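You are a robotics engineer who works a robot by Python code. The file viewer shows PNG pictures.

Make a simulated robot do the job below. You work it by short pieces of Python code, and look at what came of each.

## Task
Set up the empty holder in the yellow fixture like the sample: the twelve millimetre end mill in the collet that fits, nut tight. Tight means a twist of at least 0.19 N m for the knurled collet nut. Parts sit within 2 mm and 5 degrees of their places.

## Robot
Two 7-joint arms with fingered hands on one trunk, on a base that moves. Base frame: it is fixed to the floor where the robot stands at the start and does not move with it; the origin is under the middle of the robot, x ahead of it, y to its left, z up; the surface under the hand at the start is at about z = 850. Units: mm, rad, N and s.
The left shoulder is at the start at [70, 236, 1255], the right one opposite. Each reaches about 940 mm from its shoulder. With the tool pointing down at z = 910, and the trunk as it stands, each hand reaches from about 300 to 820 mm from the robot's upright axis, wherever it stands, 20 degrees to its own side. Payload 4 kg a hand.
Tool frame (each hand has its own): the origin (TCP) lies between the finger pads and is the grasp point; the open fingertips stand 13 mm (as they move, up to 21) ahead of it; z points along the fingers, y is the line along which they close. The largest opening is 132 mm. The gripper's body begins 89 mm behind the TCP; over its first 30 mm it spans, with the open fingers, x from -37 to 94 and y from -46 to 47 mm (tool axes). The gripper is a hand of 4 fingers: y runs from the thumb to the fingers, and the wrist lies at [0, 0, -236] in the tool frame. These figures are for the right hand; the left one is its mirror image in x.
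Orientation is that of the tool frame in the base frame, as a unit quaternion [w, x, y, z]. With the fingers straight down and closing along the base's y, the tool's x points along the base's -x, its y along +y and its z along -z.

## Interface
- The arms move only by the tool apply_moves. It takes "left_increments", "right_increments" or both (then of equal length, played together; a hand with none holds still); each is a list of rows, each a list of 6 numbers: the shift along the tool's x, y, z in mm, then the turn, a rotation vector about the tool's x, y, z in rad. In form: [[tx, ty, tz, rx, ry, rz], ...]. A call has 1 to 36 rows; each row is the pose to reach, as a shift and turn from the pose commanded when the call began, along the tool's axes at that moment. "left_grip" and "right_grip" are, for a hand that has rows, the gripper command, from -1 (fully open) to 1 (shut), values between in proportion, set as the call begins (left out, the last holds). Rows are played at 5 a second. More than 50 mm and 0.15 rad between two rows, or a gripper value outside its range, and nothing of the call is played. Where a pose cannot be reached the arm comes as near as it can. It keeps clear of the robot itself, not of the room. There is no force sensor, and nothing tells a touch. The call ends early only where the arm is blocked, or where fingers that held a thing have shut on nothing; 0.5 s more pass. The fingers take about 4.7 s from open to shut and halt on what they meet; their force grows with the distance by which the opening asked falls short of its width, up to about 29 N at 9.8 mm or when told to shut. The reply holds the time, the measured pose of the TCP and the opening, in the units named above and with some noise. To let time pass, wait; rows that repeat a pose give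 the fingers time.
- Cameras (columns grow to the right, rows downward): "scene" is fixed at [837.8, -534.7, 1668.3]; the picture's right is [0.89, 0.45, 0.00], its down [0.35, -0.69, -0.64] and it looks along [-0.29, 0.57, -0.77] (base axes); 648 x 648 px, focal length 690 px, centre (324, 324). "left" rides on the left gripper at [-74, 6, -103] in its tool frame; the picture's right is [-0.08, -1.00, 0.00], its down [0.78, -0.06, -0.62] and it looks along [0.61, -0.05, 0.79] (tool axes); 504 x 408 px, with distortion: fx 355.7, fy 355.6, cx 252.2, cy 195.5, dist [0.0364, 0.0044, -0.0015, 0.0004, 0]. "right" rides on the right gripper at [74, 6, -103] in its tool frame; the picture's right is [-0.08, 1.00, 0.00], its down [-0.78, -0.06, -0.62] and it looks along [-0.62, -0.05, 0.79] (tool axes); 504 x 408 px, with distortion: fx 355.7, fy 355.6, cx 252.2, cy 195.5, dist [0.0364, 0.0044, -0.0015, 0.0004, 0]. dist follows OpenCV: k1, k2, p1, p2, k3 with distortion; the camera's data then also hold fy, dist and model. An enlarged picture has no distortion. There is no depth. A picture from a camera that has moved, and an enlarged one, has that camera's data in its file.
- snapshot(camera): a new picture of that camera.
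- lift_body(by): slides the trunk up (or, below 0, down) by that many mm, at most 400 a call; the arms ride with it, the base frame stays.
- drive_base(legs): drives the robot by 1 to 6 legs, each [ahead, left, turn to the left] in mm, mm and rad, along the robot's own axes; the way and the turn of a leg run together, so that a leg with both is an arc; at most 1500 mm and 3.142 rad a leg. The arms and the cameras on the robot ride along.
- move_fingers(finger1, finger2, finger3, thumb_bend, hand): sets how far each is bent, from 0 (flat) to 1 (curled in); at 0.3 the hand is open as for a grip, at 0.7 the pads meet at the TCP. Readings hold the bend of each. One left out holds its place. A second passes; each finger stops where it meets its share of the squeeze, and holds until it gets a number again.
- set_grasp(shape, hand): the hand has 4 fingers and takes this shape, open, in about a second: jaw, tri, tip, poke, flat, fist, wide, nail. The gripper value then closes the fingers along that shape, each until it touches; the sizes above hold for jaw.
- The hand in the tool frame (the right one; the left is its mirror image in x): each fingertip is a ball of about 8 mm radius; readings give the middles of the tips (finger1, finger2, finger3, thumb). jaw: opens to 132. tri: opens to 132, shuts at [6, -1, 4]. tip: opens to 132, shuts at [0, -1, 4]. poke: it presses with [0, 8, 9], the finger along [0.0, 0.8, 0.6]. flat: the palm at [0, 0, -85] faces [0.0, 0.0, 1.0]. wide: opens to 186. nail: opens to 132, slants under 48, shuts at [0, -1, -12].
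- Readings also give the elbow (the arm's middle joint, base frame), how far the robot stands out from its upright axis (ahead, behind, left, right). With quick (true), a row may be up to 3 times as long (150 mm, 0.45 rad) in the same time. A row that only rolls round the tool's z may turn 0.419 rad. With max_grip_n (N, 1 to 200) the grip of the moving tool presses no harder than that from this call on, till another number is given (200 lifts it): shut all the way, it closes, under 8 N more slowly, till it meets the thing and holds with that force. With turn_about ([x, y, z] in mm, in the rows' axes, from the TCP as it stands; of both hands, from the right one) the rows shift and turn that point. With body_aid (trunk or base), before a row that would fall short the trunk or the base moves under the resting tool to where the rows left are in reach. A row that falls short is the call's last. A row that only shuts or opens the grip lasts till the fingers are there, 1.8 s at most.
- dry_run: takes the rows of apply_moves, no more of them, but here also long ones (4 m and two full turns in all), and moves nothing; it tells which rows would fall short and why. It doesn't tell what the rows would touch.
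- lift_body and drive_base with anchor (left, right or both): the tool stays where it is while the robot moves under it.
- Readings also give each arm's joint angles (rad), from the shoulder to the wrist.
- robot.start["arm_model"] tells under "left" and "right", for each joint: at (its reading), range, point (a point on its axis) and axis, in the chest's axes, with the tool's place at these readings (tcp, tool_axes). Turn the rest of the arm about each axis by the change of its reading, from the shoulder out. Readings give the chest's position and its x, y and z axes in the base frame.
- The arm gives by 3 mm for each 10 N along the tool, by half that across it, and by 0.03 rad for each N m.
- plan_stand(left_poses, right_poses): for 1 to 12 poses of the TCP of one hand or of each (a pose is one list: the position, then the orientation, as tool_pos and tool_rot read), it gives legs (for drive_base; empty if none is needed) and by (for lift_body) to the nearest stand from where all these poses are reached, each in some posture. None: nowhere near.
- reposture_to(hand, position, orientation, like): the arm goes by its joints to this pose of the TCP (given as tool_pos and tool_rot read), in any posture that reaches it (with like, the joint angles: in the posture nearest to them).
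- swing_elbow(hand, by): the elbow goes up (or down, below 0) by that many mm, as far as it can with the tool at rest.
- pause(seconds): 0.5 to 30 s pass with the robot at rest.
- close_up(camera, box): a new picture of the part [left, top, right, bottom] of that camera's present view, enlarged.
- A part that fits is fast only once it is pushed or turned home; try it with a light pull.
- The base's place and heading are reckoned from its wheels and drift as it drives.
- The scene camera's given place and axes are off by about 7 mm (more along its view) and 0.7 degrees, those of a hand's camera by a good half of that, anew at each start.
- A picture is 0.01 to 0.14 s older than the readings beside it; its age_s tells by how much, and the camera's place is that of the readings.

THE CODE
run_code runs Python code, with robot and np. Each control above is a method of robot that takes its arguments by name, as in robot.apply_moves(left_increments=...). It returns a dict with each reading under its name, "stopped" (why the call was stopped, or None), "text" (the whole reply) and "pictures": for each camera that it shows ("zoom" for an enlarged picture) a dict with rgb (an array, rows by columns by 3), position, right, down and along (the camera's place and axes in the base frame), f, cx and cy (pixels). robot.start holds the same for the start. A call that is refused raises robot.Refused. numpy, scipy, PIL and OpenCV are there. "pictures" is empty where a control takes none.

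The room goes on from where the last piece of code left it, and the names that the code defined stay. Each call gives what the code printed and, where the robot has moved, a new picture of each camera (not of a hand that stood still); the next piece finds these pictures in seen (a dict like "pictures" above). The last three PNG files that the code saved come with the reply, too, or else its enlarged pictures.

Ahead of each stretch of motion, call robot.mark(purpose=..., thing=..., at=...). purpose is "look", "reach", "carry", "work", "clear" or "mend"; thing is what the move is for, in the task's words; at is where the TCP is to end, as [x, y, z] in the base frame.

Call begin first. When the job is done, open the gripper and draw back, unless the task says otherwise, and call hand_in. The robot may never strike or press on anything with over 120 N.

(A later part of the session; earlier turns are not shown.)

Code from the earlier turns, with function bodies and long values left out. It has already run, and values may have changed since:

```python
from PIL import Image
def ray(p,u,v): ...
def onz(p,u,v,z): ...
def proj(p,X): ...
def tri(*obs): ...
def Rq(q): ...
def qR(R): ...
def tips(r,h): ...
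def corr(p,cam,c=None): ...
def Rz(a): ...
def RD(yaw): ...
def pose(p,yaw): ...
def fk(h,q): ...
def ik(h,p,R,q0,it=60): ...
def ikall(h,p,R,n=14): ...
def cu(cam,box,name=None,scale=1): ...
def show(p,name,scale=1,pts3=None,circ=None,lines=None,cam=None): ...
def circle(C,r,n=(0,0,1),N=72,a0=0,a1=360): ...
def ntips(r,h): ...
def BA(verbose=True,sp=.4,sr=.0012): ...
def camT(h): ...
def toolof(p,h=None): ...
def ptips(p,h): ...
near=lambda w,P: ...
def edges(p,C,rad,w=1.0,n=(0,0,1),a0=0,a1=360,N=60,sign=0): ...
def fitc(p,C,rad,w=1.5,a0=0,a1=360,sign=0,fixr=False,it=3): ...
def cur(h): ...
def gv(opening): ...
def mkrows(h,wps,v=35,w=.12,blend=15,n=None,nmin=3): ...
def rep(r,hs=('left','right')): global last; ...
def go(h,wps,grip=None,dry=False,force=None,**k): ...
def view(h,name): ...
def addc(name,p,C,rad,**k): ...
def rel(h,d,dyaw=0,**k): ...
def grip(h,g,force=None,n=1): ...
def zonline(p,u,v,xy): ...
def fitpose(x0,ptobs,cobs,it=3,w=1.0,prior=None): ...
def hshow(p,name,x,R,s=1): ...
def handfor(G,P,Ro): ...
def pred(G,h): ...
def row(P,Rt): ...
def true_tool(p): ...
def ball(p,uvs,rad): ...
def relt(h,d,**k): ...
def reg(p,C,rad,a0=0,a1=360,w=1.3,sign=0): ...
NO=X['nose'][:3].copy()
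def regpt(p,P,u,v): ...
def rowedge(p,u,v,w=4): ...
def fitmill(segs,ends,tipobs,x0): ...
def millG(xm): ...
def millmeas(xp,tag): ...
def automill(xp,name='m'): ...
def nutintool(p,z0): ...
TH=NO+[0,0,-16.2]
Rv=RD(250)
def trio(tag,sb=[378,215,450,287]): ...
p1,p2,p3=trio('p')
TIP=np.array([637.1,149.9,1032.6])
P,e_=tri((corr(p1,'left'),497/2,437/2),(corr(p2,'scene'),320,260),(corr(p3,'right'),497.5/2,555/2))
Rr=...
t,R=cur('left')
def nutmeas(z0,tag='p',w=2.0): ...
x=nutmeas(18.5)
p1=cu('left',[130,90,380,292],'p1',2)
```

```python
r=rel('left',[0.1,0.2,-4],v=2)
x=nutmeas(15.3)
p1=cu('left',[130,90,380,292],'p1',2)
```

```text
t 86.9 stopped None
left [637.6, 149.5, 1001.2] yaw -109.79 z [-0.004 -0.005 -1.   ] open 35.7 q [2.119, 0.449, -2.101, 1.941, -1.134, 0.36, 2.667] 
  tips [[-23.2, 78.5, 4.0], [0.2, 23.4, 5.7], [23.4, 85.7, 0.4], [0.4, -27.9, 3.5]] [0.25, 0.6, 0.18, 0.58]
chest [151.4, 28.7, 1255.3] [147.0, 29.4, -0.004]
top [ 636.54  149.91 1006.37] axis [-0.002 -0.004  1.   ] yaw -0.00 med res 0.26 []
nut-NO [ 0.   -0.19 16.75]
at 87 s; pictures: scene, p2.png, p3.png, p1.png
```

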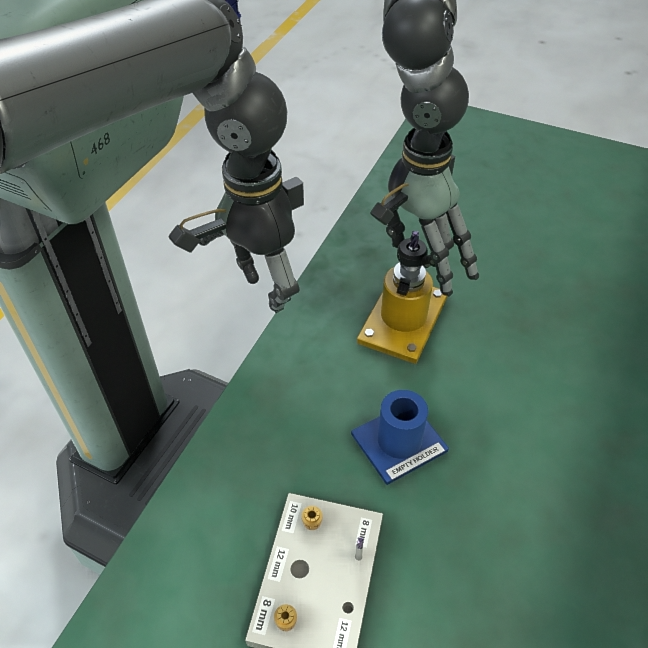

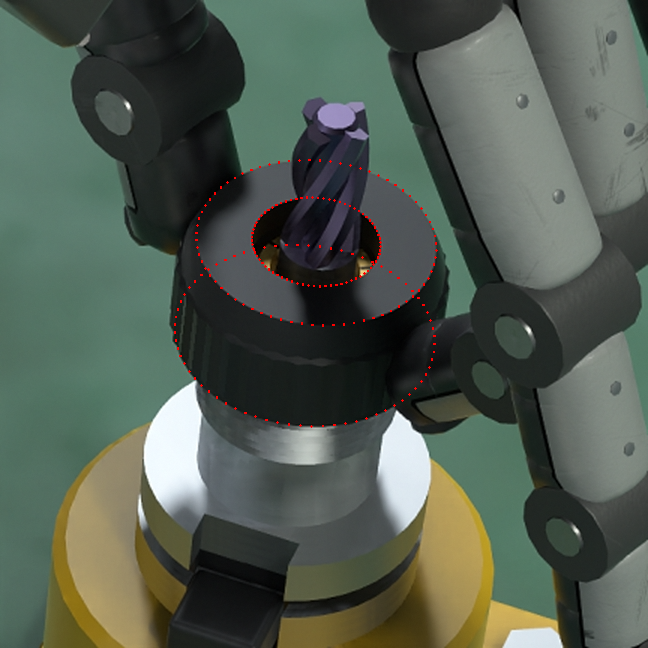

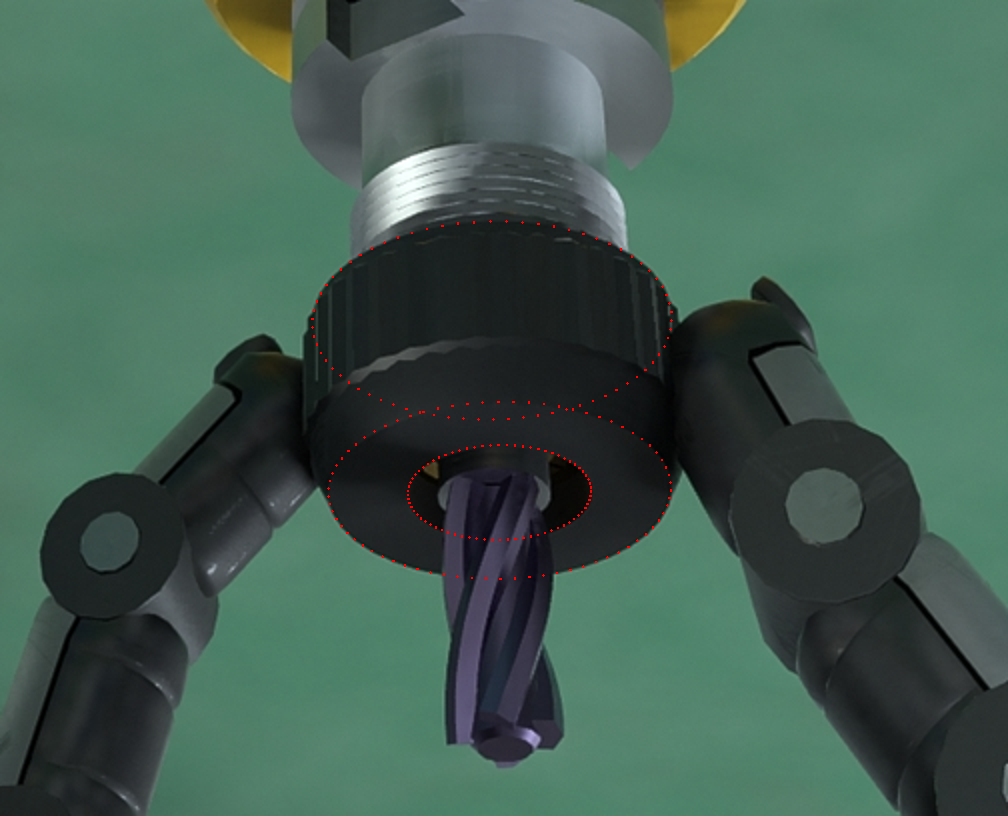

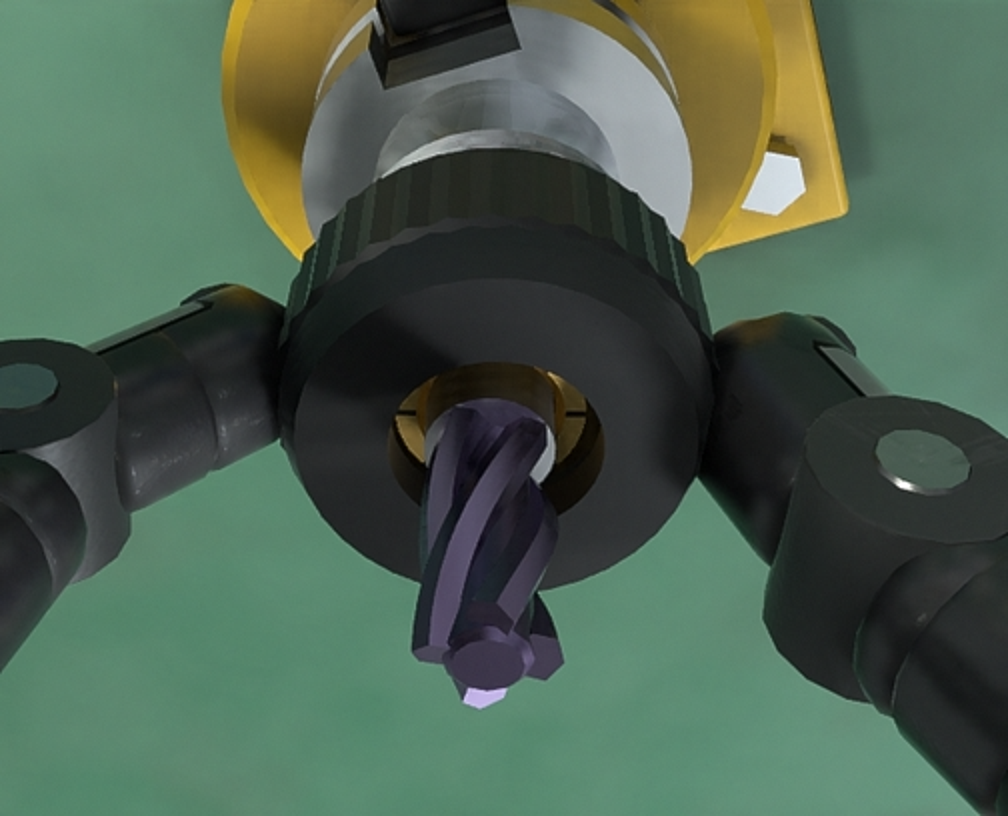

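```python
def roll(ang,step=.33,about=(-0.4,-0.8,0),g=None,force=None,dry=False):
    N=max(3,int(np.ceil(abs(ang)/step))+2);vel=np.minimum(1,np.minimum(np.arange(N)+1,N-np.arange(N))/3.);a=np.cumsum(vel)/vel.sum()*ang
    k=dict(left_increments=[[0,0,0,0,0,float(v)] for v in a])
    if about is not None: k['turn_about']=list(about)
    if dry: return robot.dry_run(**k)['text']
    if g is not None: k['left_grip']=g
    if force: k['max_grip_n']=force
    r=robot.apply_moves(**k);rep(r,('left',));return r
d=roll(5.4,dry=True);print(d)
if 'every row' in d:
    robot.mark(purpose="work",thing="the knurled collet nut",at=[637,150,1000])
    r=roll(5.4,step=.28)
    x=nutmeas(15.5)
    p1=cu('left',[130,90,380,292],'p1',2)
```

```text
every row is in reach
left fingertips at the last pose, as now bent (base frame): [[717.0, 170.0, 994.0], [658.0, 162.0, 993.0], [700.0, 213.0, 997.0], [614.0, 135.0, 995.0]]
t 91.8 stopped None
left [637.2, 149.4, 999.8] yaw -59.23 z [ 0.002 -0.005 -1.   ] open 35.9 q [2.208, 0.401, -2.229, 1.963, -0.998, 0.394, -2.691] 
  tips [[-23.2, 78.5, 4.0], [0.8, 25.0, 5.0], [23.4, 85.7, 0.4], [0.4, -27.9, 3.5]] [0.25, 0.6, 0.18, 0.58]
chest [152.7, 29.2, 1254.5] [147.0, 29.4, -0.004]
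top [ 636.57  149.63 1005.19] axis [-0.001 -0.005  1.   ] yaw -0.00 med res 0.33 []
nut-NO [ 0.04 -0.47 15.57]
at 92 s; pictures: scene, left, p2.png, p3.png, p1.png
```

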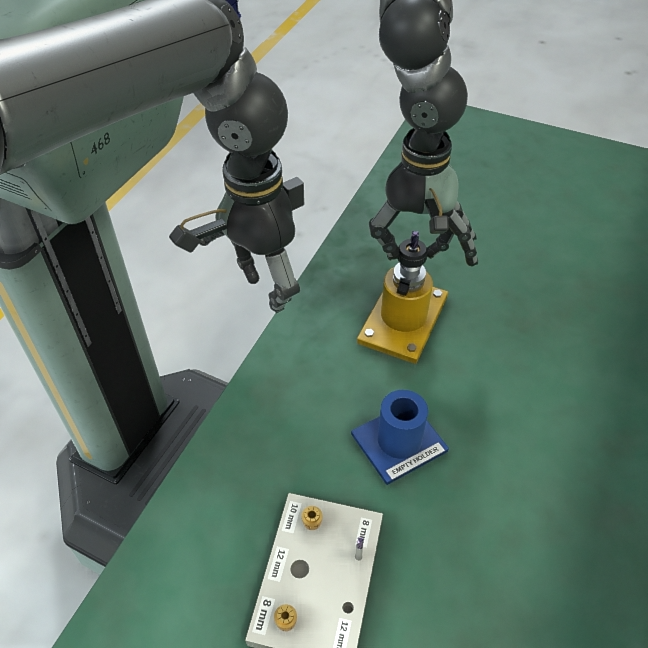

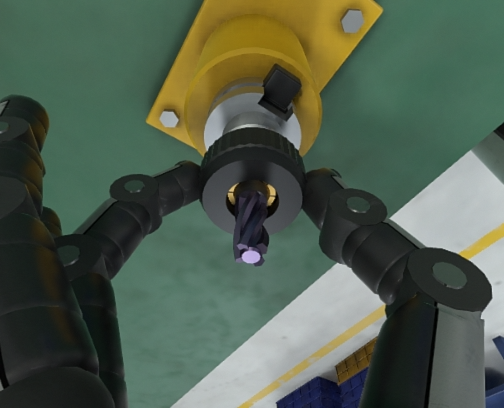

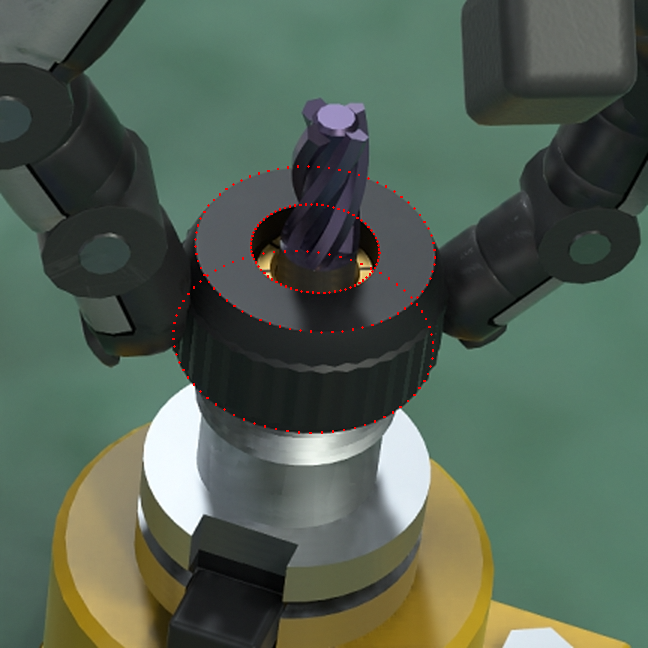

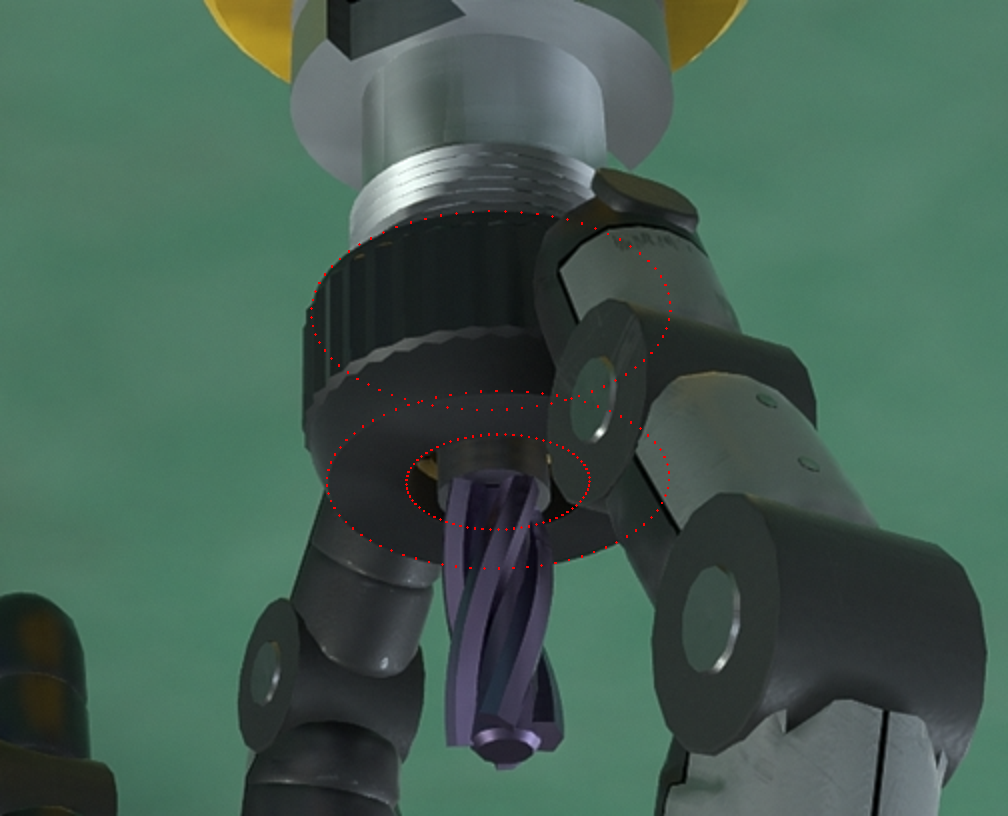

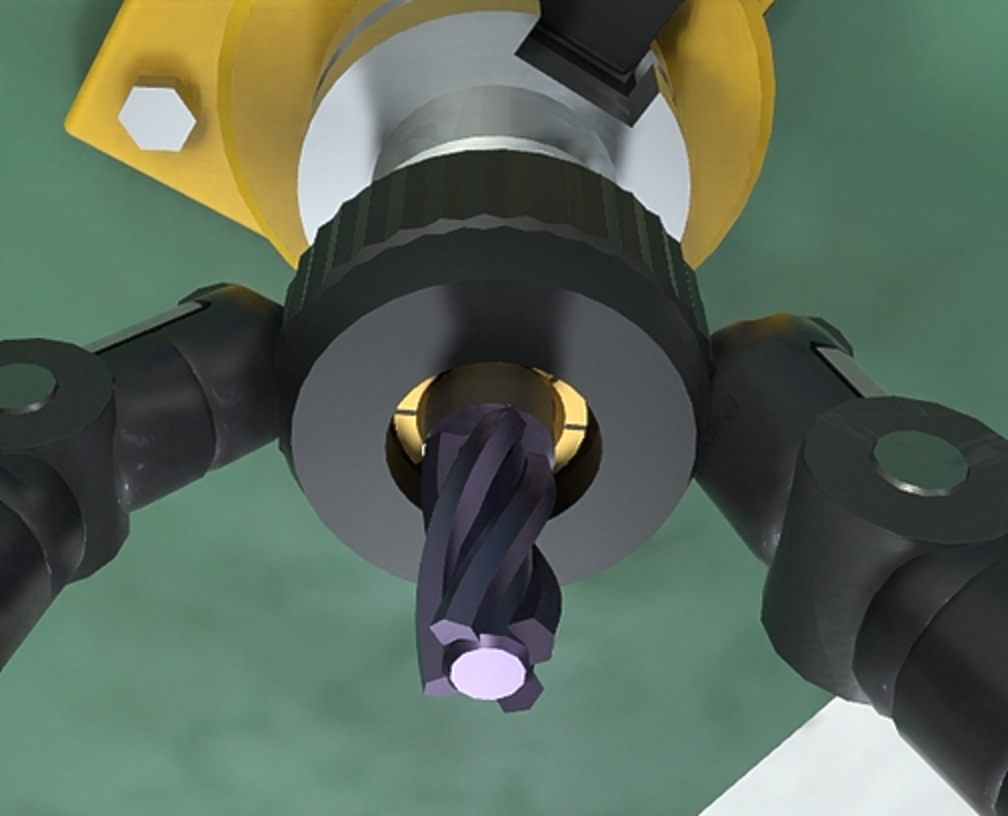

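```python
def stroke(ang,feed,step=.36,about=(-0.4,-0.7,0)):
    N=max(3,int(np.ceil(abs(ang)/step))+2);vel=np.minimum(1,np.minimum(np.arange(N)+1,N-np.arange(N))/3.);a=np.cumsum(vel)/vel.sum()*ang
    r=robot.apply_moves(left_increments=[[0,0,feed,0,0,float(v)] for v in a],turn_about=list(about));rep(r,('left',));return r
r=grip('left',gv(52))
if r['left_opening']>48:
    r=roll(-5.4,step=.40,about=(-0.4,-0.7,0))
    x=nutmeas(15.5)
    p1=cu('left',[130,90,380,292],'p1',2)
```

```text
t 93.3 stopped None
left [637.8, 149.3, 999.6] yaw -59.23 z [ 0.001 -0.003 -1.   ] open 52.8 q [2.208, 0.4, -2.231, 1.963, -0.998, 0.396, -2.69] 
  tips [[-22.8, 101.8, -11.3], [0.1, 33.8, 4.9], [23.2, 97.6, -5.9], [-0.4, -35.9, 3.3]] [0.02, 0.54, 0.06, 0.54]
chest [153.1, 28.7, 1254.5] [147.0, 29.3, -0.004]
t 97.1 stopped None
left [638.1, 149.2, 998.4] yaw -109.95 z [ 0.001 -0.004 -1.   ] open 52.8 q [2.028, 0.482, -1.981, 1.929, -1.253, 0.307, 2.639] 
  tips [[-23.0, 102.6, -12.9], [0.1, 33.8, 4.9], [23.7, 102.3, -11.7], [-0.4, -35.9, 3.3]] [0.01, 0.54, 0.01, 0.54]
chest [151.8, 29.6, 1253.8] [147.0, 29.3, -0.004]
top [ 636.52  149.78 1005.09] axis [-0.003 -0.008  1.   ] yaw -0.00 med res 0.32 []
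nut-NO [-0.02 -0.32 15.47]
at 97 s; pictures: scene, left, p2.png, p3.png, p1.png
```

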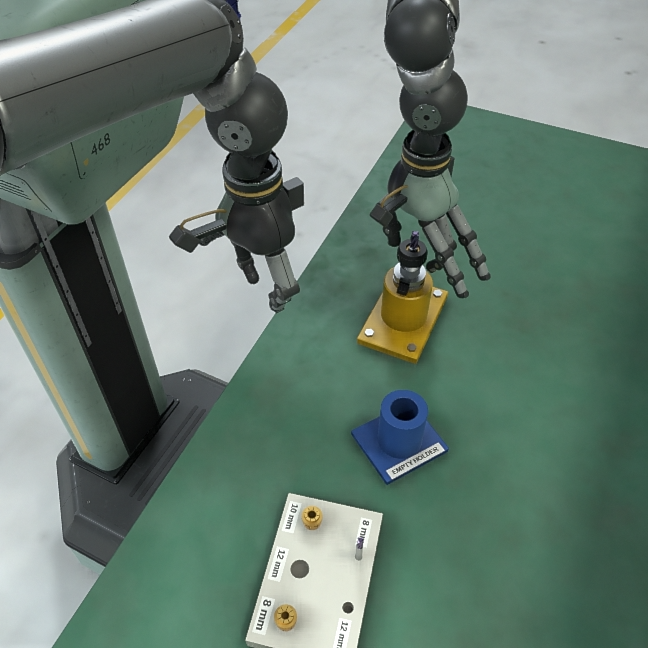

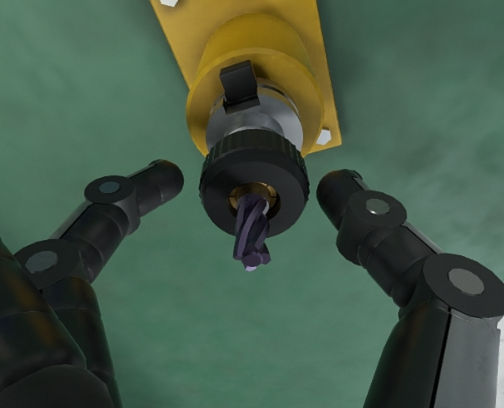

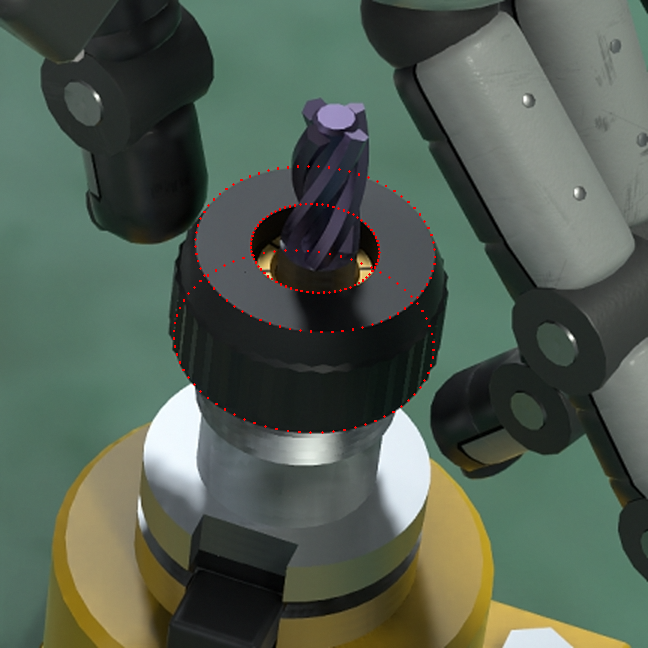

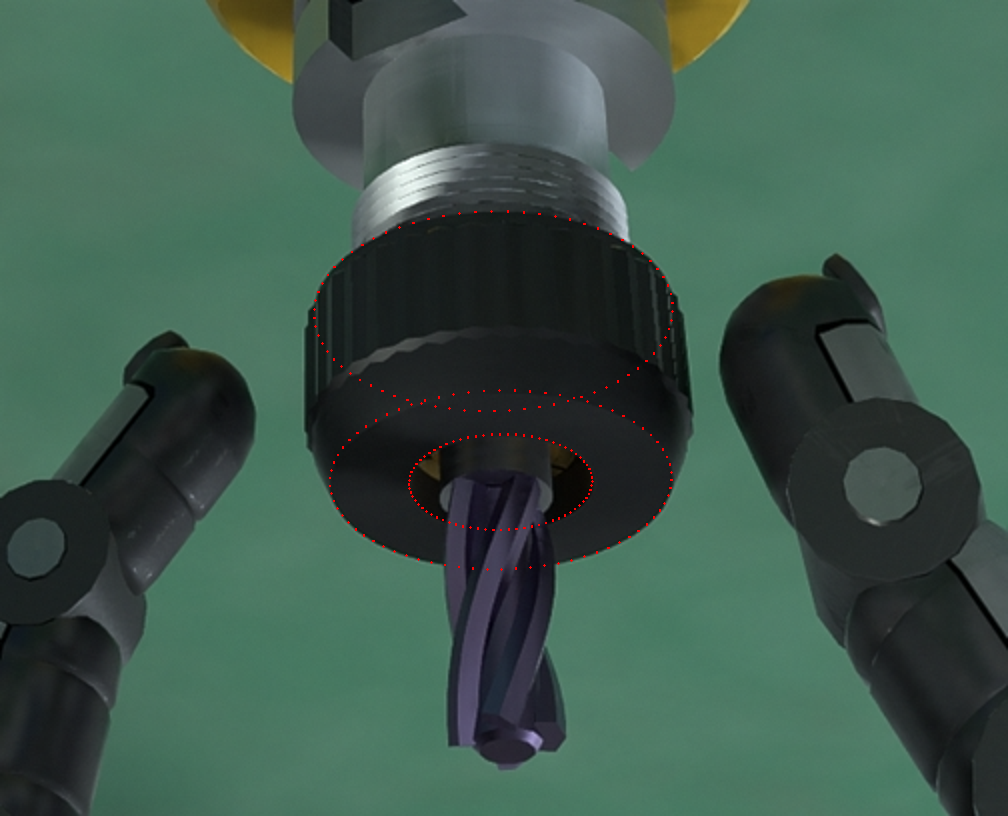

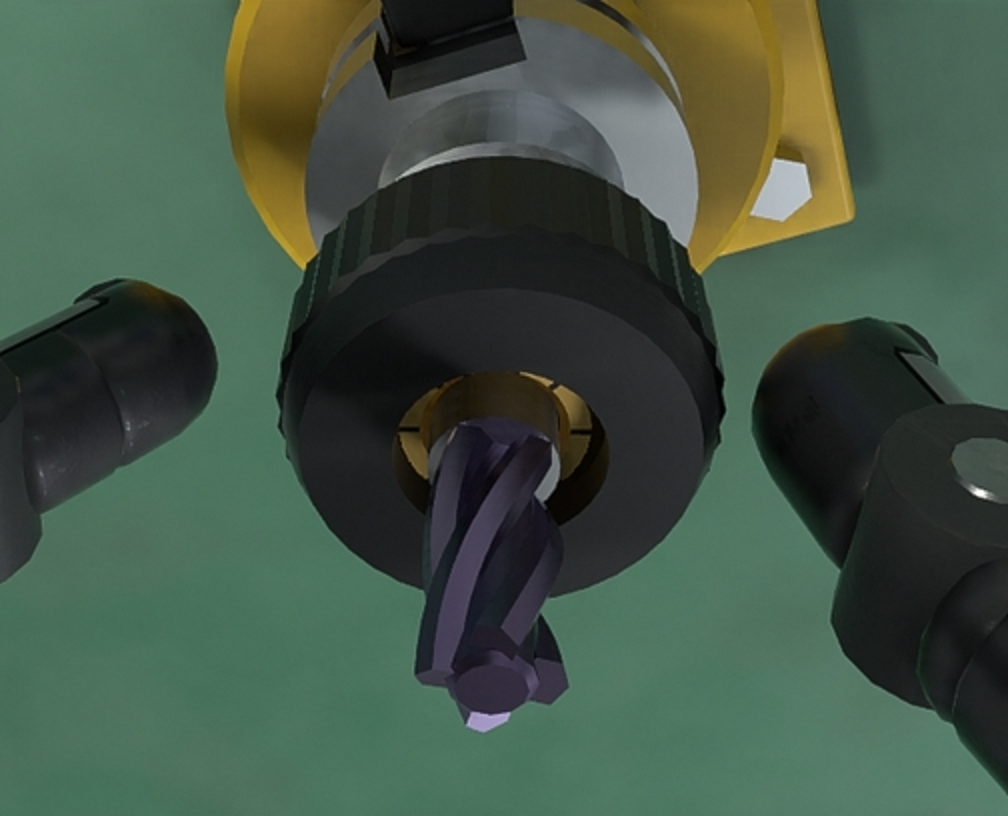

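```python
r=grip('left',1,force=16)
r=stroke(5.4,1.2)
x=nutmeas(14.2,w=1.2)
p1=cu('left',[130,90,380,292],'p1',1)
```

```text
t 98.6 stopped None
left [638.0, 149.6, 997.9] yaw -110.20 z [ 0.001 -0.002 -1.   ] open 37.4 q [2.026, 0.483, -1.981, 1.93, -1.251, 0.307, 2.635] 
  tips [[-23.0, 93.4, -6.0], [-1.0, 24.9, 4.7], [22.3, 95.7, -6.9], [0.6, -29.0, 3.3]] [0.1, 0.6, 0.09, 0.58]
chest [151.9, 29.7, 1253.8] [147.0, 29.3, -0.004]
t 102.6 stopped None
left [635.3, 150.2, 997.9] yaw -59.33 z [ 0.002 -0.001 -1.   ] open 37.0 q [2.232, 0.384, -2.264, 1.969, -0.96, 0.403, -2.679] 
  tips [[-22.7, 79.1, 3.7], [-1.0, 24.9, 4.7], [22.5, 79.8, 3.6], [-0.3, -28.8, 2.9]] [0.25, 0.6, 0.25, 0.58]
chest [152.0, 29.3, 1253.4] [147.0, 29.3, -0.004]
top [ 636.43  149.54 1003.98] axis [ 0.001 -0.007  1.   ] yaw -0.00 med res 0.34 []
nut-NO [-0.11 -0.56 14.36]
at 103 s; pictures: scene, left, p2.png, p3.png, p1.png
```

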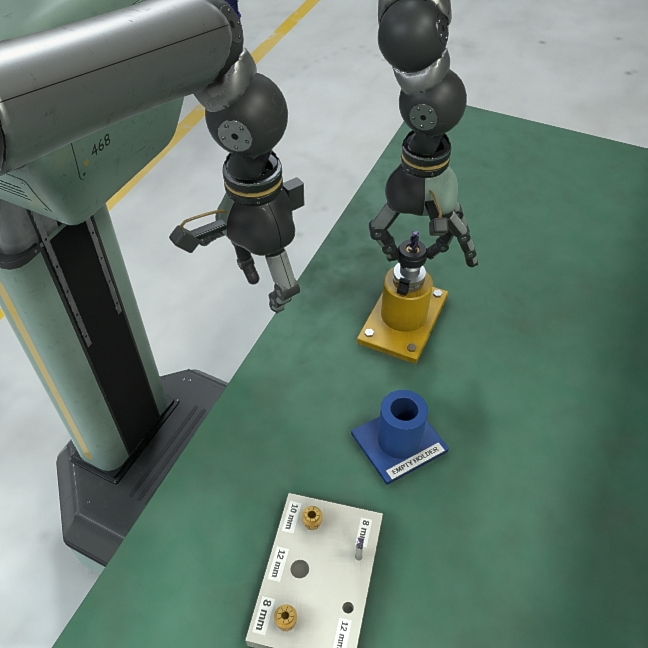

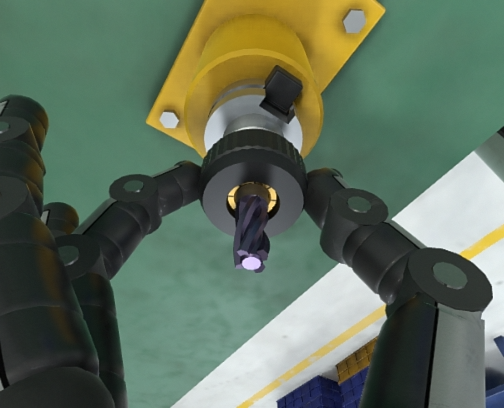

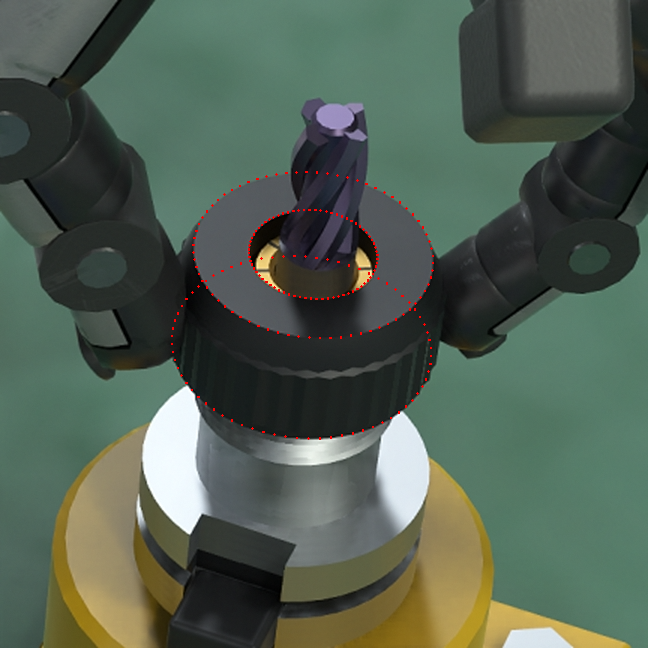

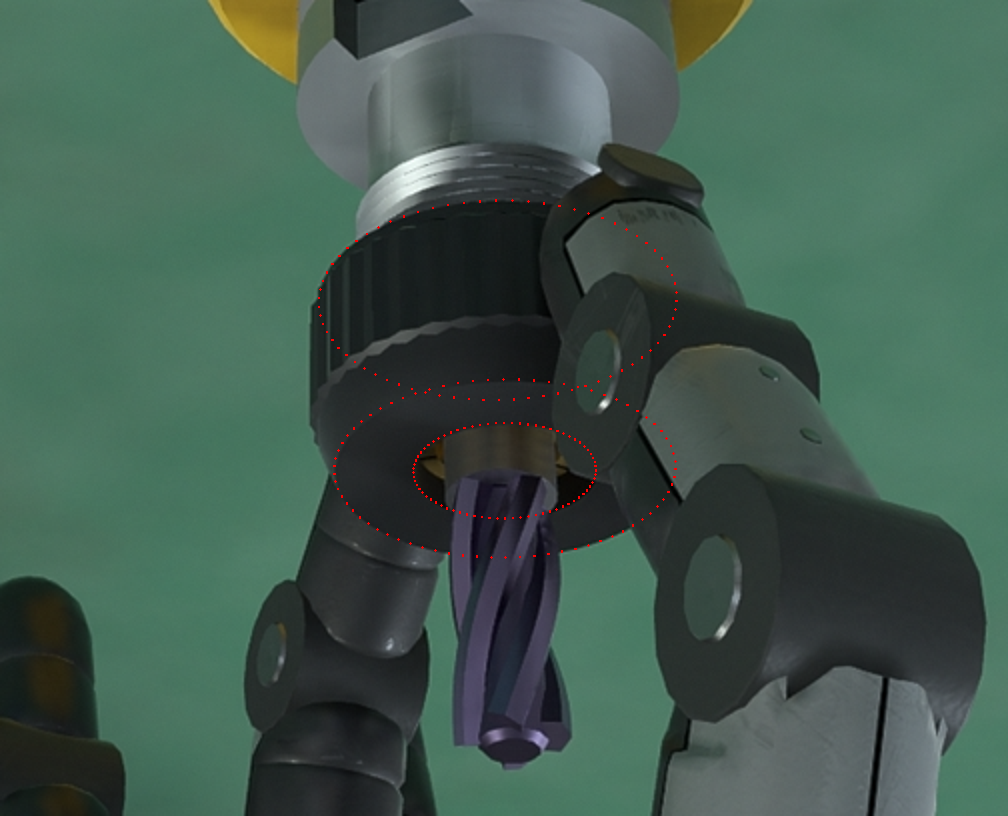

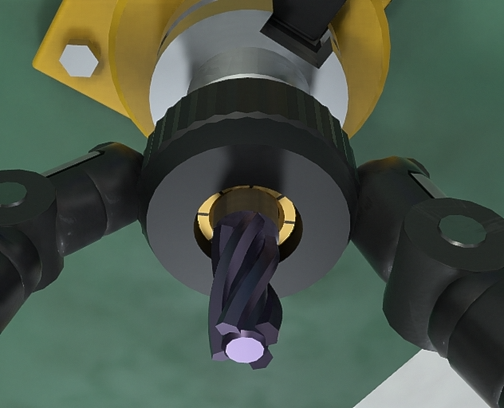

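```python
r=grip('left',gv(55))
if r['left_opening']>50:
    r=roll(-5.4,step=.40,about=(-0.4,-0.7,0))
    if not r['stopped']:
        r=grip('left',1,force=18)
        r=stroke(5.4,1.1)
    x=nutmeas(13.0,w=1.2)
    p1=cu('left',[130,90,380,292],'p1',1)
```

```text
t 104.3 stopped None
left [635.0, 150.7, 998.1] yaw -59.23 z [ 0.002 -0.005 -1.   ] open 55.0 q [2.232, 0.386, -2.264, 1.969, -0.962, 0.405, -2.677] 
  tips [[-22.8, 102.1, -11.7], [0.8, 35.9, 4.9], [22.7, 96.4, -7.6], [0.6, -38.0, 2.5]] [0.01, 0.54, 0.06, 0.53]
chest [151.8, 29.5, 1253.4] [147.0, 29.4, -0.004]
t 108.0 stopped None
left [638.6, 149.8, 998.0] yaw -109.95 z [ 0.002 -0.006 -1.   ] open 55.0 q [2.016, 0.494, -1.972, 1.936, -1.255, 0.293, 2.637] 
  tips [[-22.8, 102.1, -11.7], [0.8, 35.9, 4.9], [23.4, 98.5, -7.9], [0.6, -38.0, 2.5]] [0.01, 0.54, 0.05, 0.53]
chest [152.3, 31.1, 1255.5] [147.0, 29.3, -0.004]
t 110.3 stopped None
left [638.4, 149.6, 996.9] yaw -109.95 z [ 0.001 -0.004 -1.   ] open 37.4 q [2.016, 0.49, -1.974, 1.932, -1.257, 0.295, 2.635] 
  tips [[-23.3, 81.1, 2.6], [-0.2, 25.3, 5.4], [23.5, 78.9, 2.5], [0.1, -28.0, 3.4]] [0.23, 0.6, 0.26, 0.58]
chest [152.4, 31.0, 1255.5] [147.0, 29.3, -0.004]
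t 114.3 stopped None
left [636.8, 150.5, 995.5] yaw -59.59 z [-0.003 -0.001 -1.   ] open 36.2 q [2.232, 0.377, -2.274, 1.965, -0.949, 0.408, -2.683] 
  tips [[-22.3, 78.8, 4.5], [-0.2, 25.3, 5.4], [22.9, 78.0, 3.8], [0.1, -28.0, 3.4]] [0.25, 0.6, 0.27, 0.59]
chest [152.5, 29.1, 1255.3] [147.0, 29.4, -0.004]
top [ 636.81  149.81 1002.47] axis [ 0.013 -0.012  1.   ] yaw 0.00 med res 0.43 []
nut-NO [ 0.27 -0.29 12.85]
at 114 s; pictures: scene, p2.png, p3.png, p1.png
```

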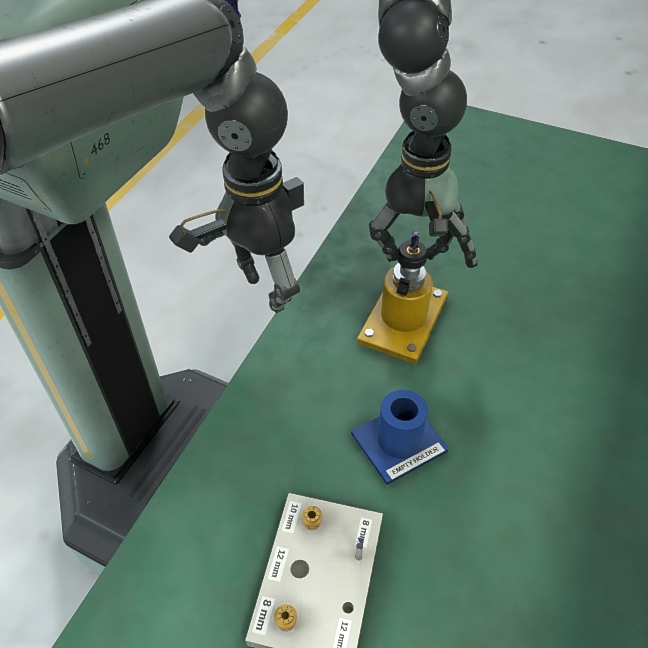

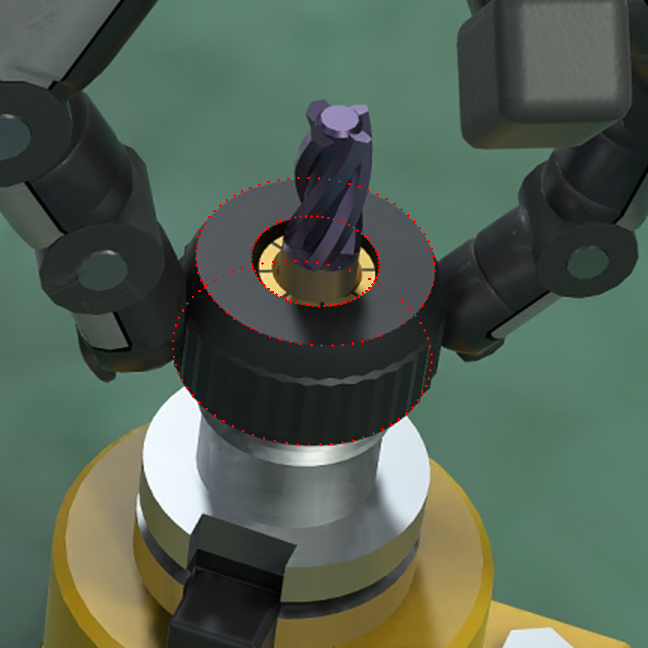

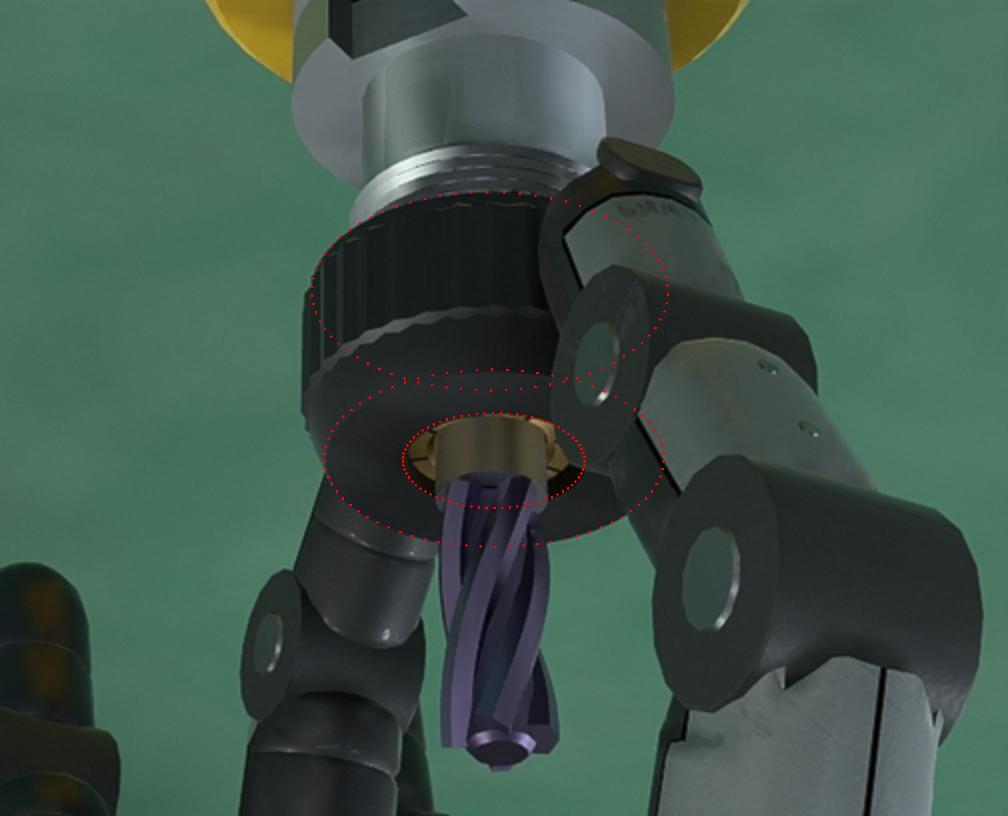

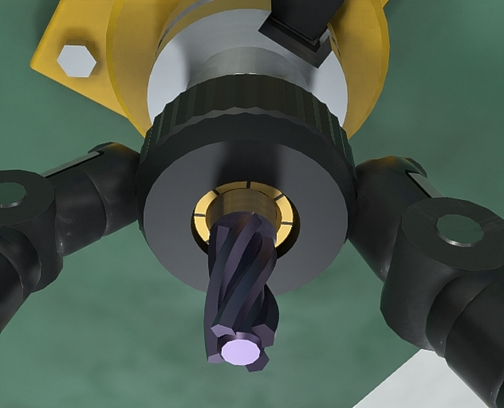

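```python
def knurl(tag=None):
    p=cu('left',[190,115,316,217]);t,R=toolof(p);q=corr(p,'left')
    if tag: Image.fromarray((np.clip(p['rgb']/255.*2.2,0,1)**.8*255).astype(np.uint8)).save(tag+'.png')
    return p,np.degrees(np.arctan2(-R[0,1],R[1,1]))
r=grip('left',gv(55))
if r['left_opening']>50:
    r=roll(-5.4,step=.40,about=(-0.4,-0.7,0))
    if not r['stopped']:
        r=grip('left',1,force=22)
        K0,y0=knurl('k0')
        r=stroke(3.2,1.0)
        K1,y1=knurl('k1');cmd=3.2
        print('lag deg',(y1-(y0-np.degrees(cmd))+180)%360-180)
    x=nutmeas(12.1,w=1.2)
    Image.fromarray(np.vstack([np.array(Image.open(n+'.png'))[:260] for n in('k0','k1')])).resize((1008,1040),Image.BICUBIC).save('kk.png')
```

```text
t 116.0 stopped None
left [637.1, 149.9, 996.3] yaw -59.33 z [-0.002 -0.004 -1.   ] open 54.6 q [2.236, 0.377, -2.276, 1.963, -0.949, 0.41, -2.679] 
  tips [[-24.1, 101.1, -11.1], [0.0, 35.1, 5.0], [22.9, 101.5, -11.5], [0.4, -37.2, 3.0]] [0.02, 0.54, 0.02, 0.53]
chest [152.8, 29.0, 1255.3] [147.0, 29.3, -0.004]
t 119.6 stopped None
left [639.7, 148.2, 997.3] yaw -109.54 z [ 0.001 -0.002 -1.   ] open 54.6 q [2.016, 0.483, -1.974, 1.923, -1.258, 0.302, 2.639] 
  tips [[-22.7, 102.4, -12.2], [0.0, 35.1, 5.0], [23.2, 101.6, -12.2], [0.4, -37.2, 3.0]] [0.02, 0.54, 0.02, 0.53]
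chest [153.0, 29.2, 1255.3] [147.0, 29.3, -0.004]
t 121.3 stopped None
left [638.2, 148.9, 997.5] yaw -109.79 z [ 0.002 -0.003 -1.   ] open 35.5 q [2.016, 0.483, -1.976, 1.925, -1.257, 0.298, 2.635] 
  tips [[-23.3, 94.3, -5.2], [0.0, 23.3, 4.8], [23.1, 93.8, -5.3], [0.1, -28.9, 2.9]] [0.1, 0.61, 0.1, 0.58]
chest [152.9, 29.1, 1255.3] [147.0, 29.3, -0.004]
t 123.9 stopped None
left [633.6, 146.1, 994.6] yaw 67.16 z [-0.005 -0.003 -1.   ] open 36.0 q [2.189, 0.4, -2.215, 1.96, -1.012, 0.389, -0.482] 
  tips [[-23.5, 78.4, 4.8], [-0.3, 24.8, 5.2], [22.7, 78.1, 4.2], [-0.3, -27.6, 2.7]] [0.26, 0.6, 0.26, 0.59]
chest [151.1, 27.3, 1255.3] [147.0, 29.3, -0.004]
lag deg 0.378424809318858
top [ 636.49  150.42 1001.78] axis [-0.007  0.007  1.   ] yaw 0.00 med res 0.43 []
nut-NO [-0.05  0.32 12.16]
at 124 s; pictures: scene, left, p2.png, p3.png, kk.png
```

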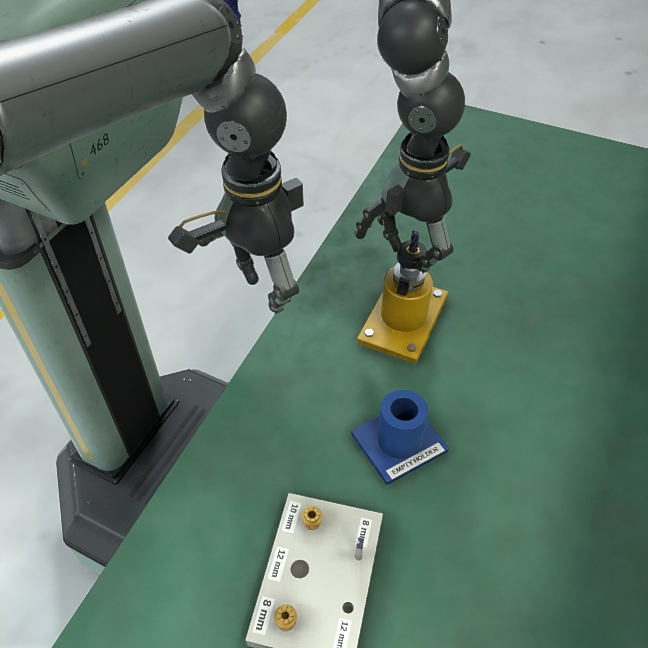

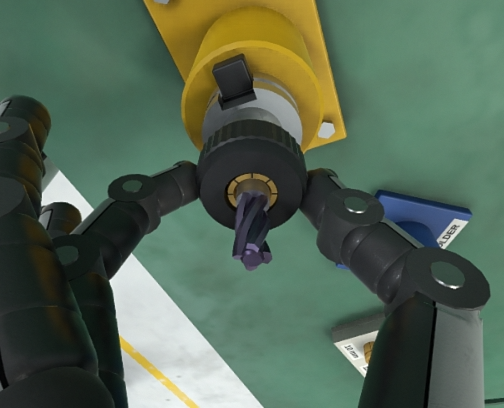

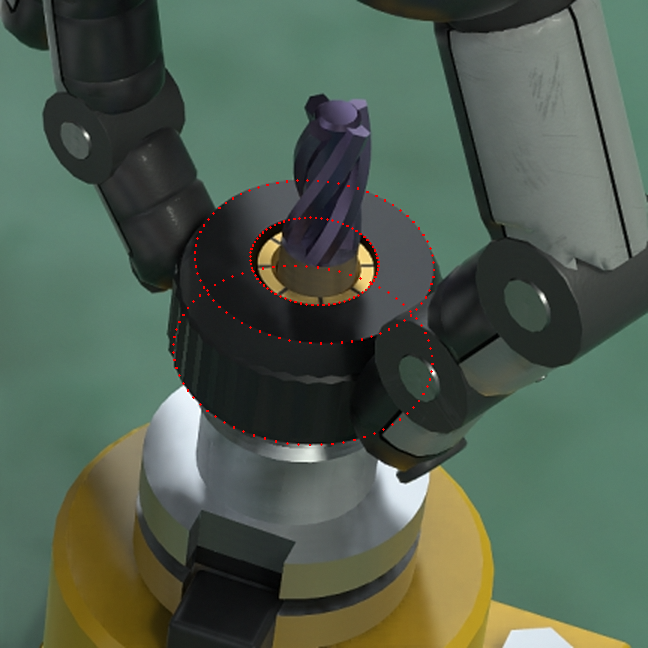

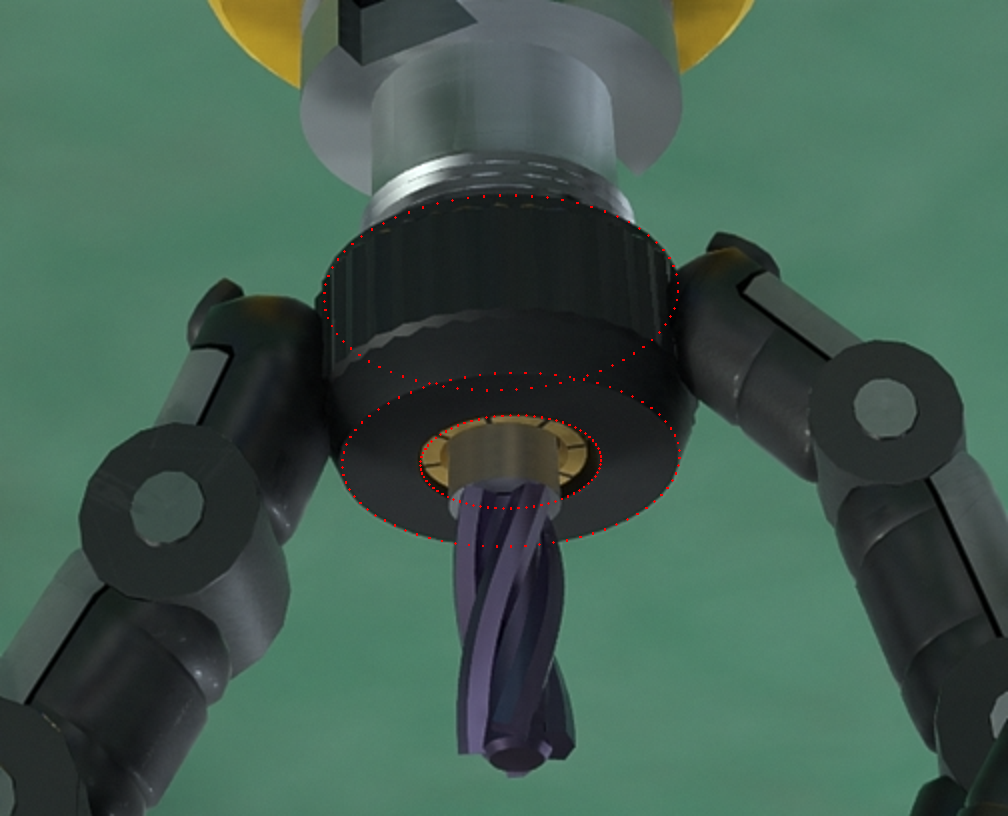

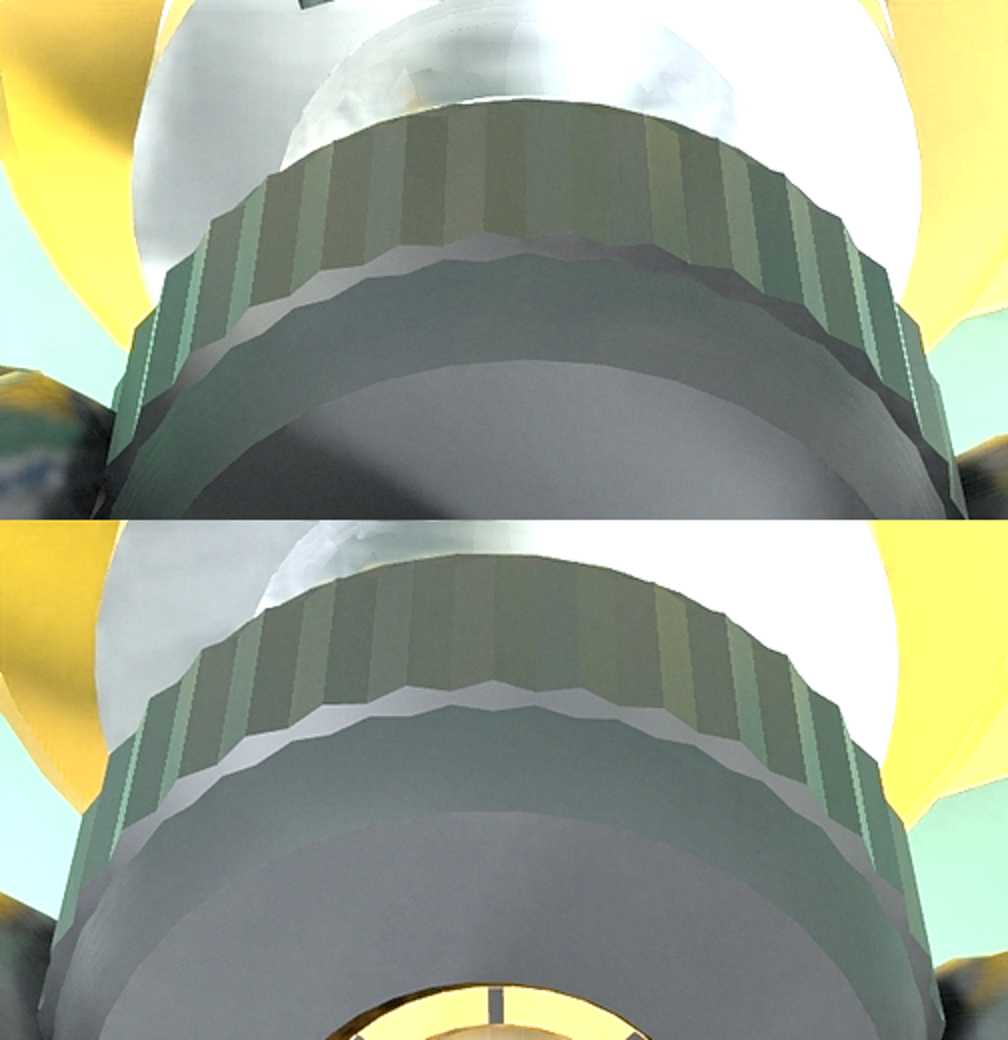

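```python
A0=cu('scene',[350,170,470,290]);B0=cu('left',[130,0,380,202])
r=grip('left',gv(55))
A1=cu('scene',[350,170,470,290]);B1=cu('left',[130,0,380,202])
K2,y2=knurl('k2');print(y0,y1,y2)
def ana(P,Q,name,s=1):
    im=Image.fromarray(np.stack([P['rgb'].mean(2),Q['rgb'].mean(2),Q['rgb'].mean(2)],2).clip(0,255).astype(np.uint8));im.resize((im.width*s,im.height*s),Image.BICUBIC).save(name+'.png')
x=nutmeas(12.1,w=1.2)
ana(A0,A1,'aa',2);ana(B0,B1,'bb',2)
Image.fromarray(np.vstack([np.array(Image.open(n+'.png'))[:260] for n in('k1','k2')])).resize((1008,1040),Image.BICUBIC).save('kk.png')
```

```text
t 125.5 stopped None
left [636.9, 148.7, 995.3] yaw 67.09 z [-0.001 -0.003 -1.   ] open 55.0 q [2.192, 0.401, -2.217, 1.962, -1.012, 0.386, -0.489] 
  tips [[-23.0, 101.7, -11.1], [0.3, 35.6, 5.0], [22.3, 101.8, -11.1], [0.5, -36.4, 3.2]] [0.02, 0.53, 0.02, 0.53]
chest [151.9, 29.5, 1253.9] [147.0, 29.4, -0.004]
-109.82501527694603 67.20691509050931 66.92453760923244
top [ 636.34  149.72 1002.02] axis [-0.004  0.003  1.   ] yaw 0.00 med res 0.22 []
nut-NO [-0.2  -0.38 12.4 ]
at 126 s; pictures: scene, left, aa.png, bb.png, kk.png
```

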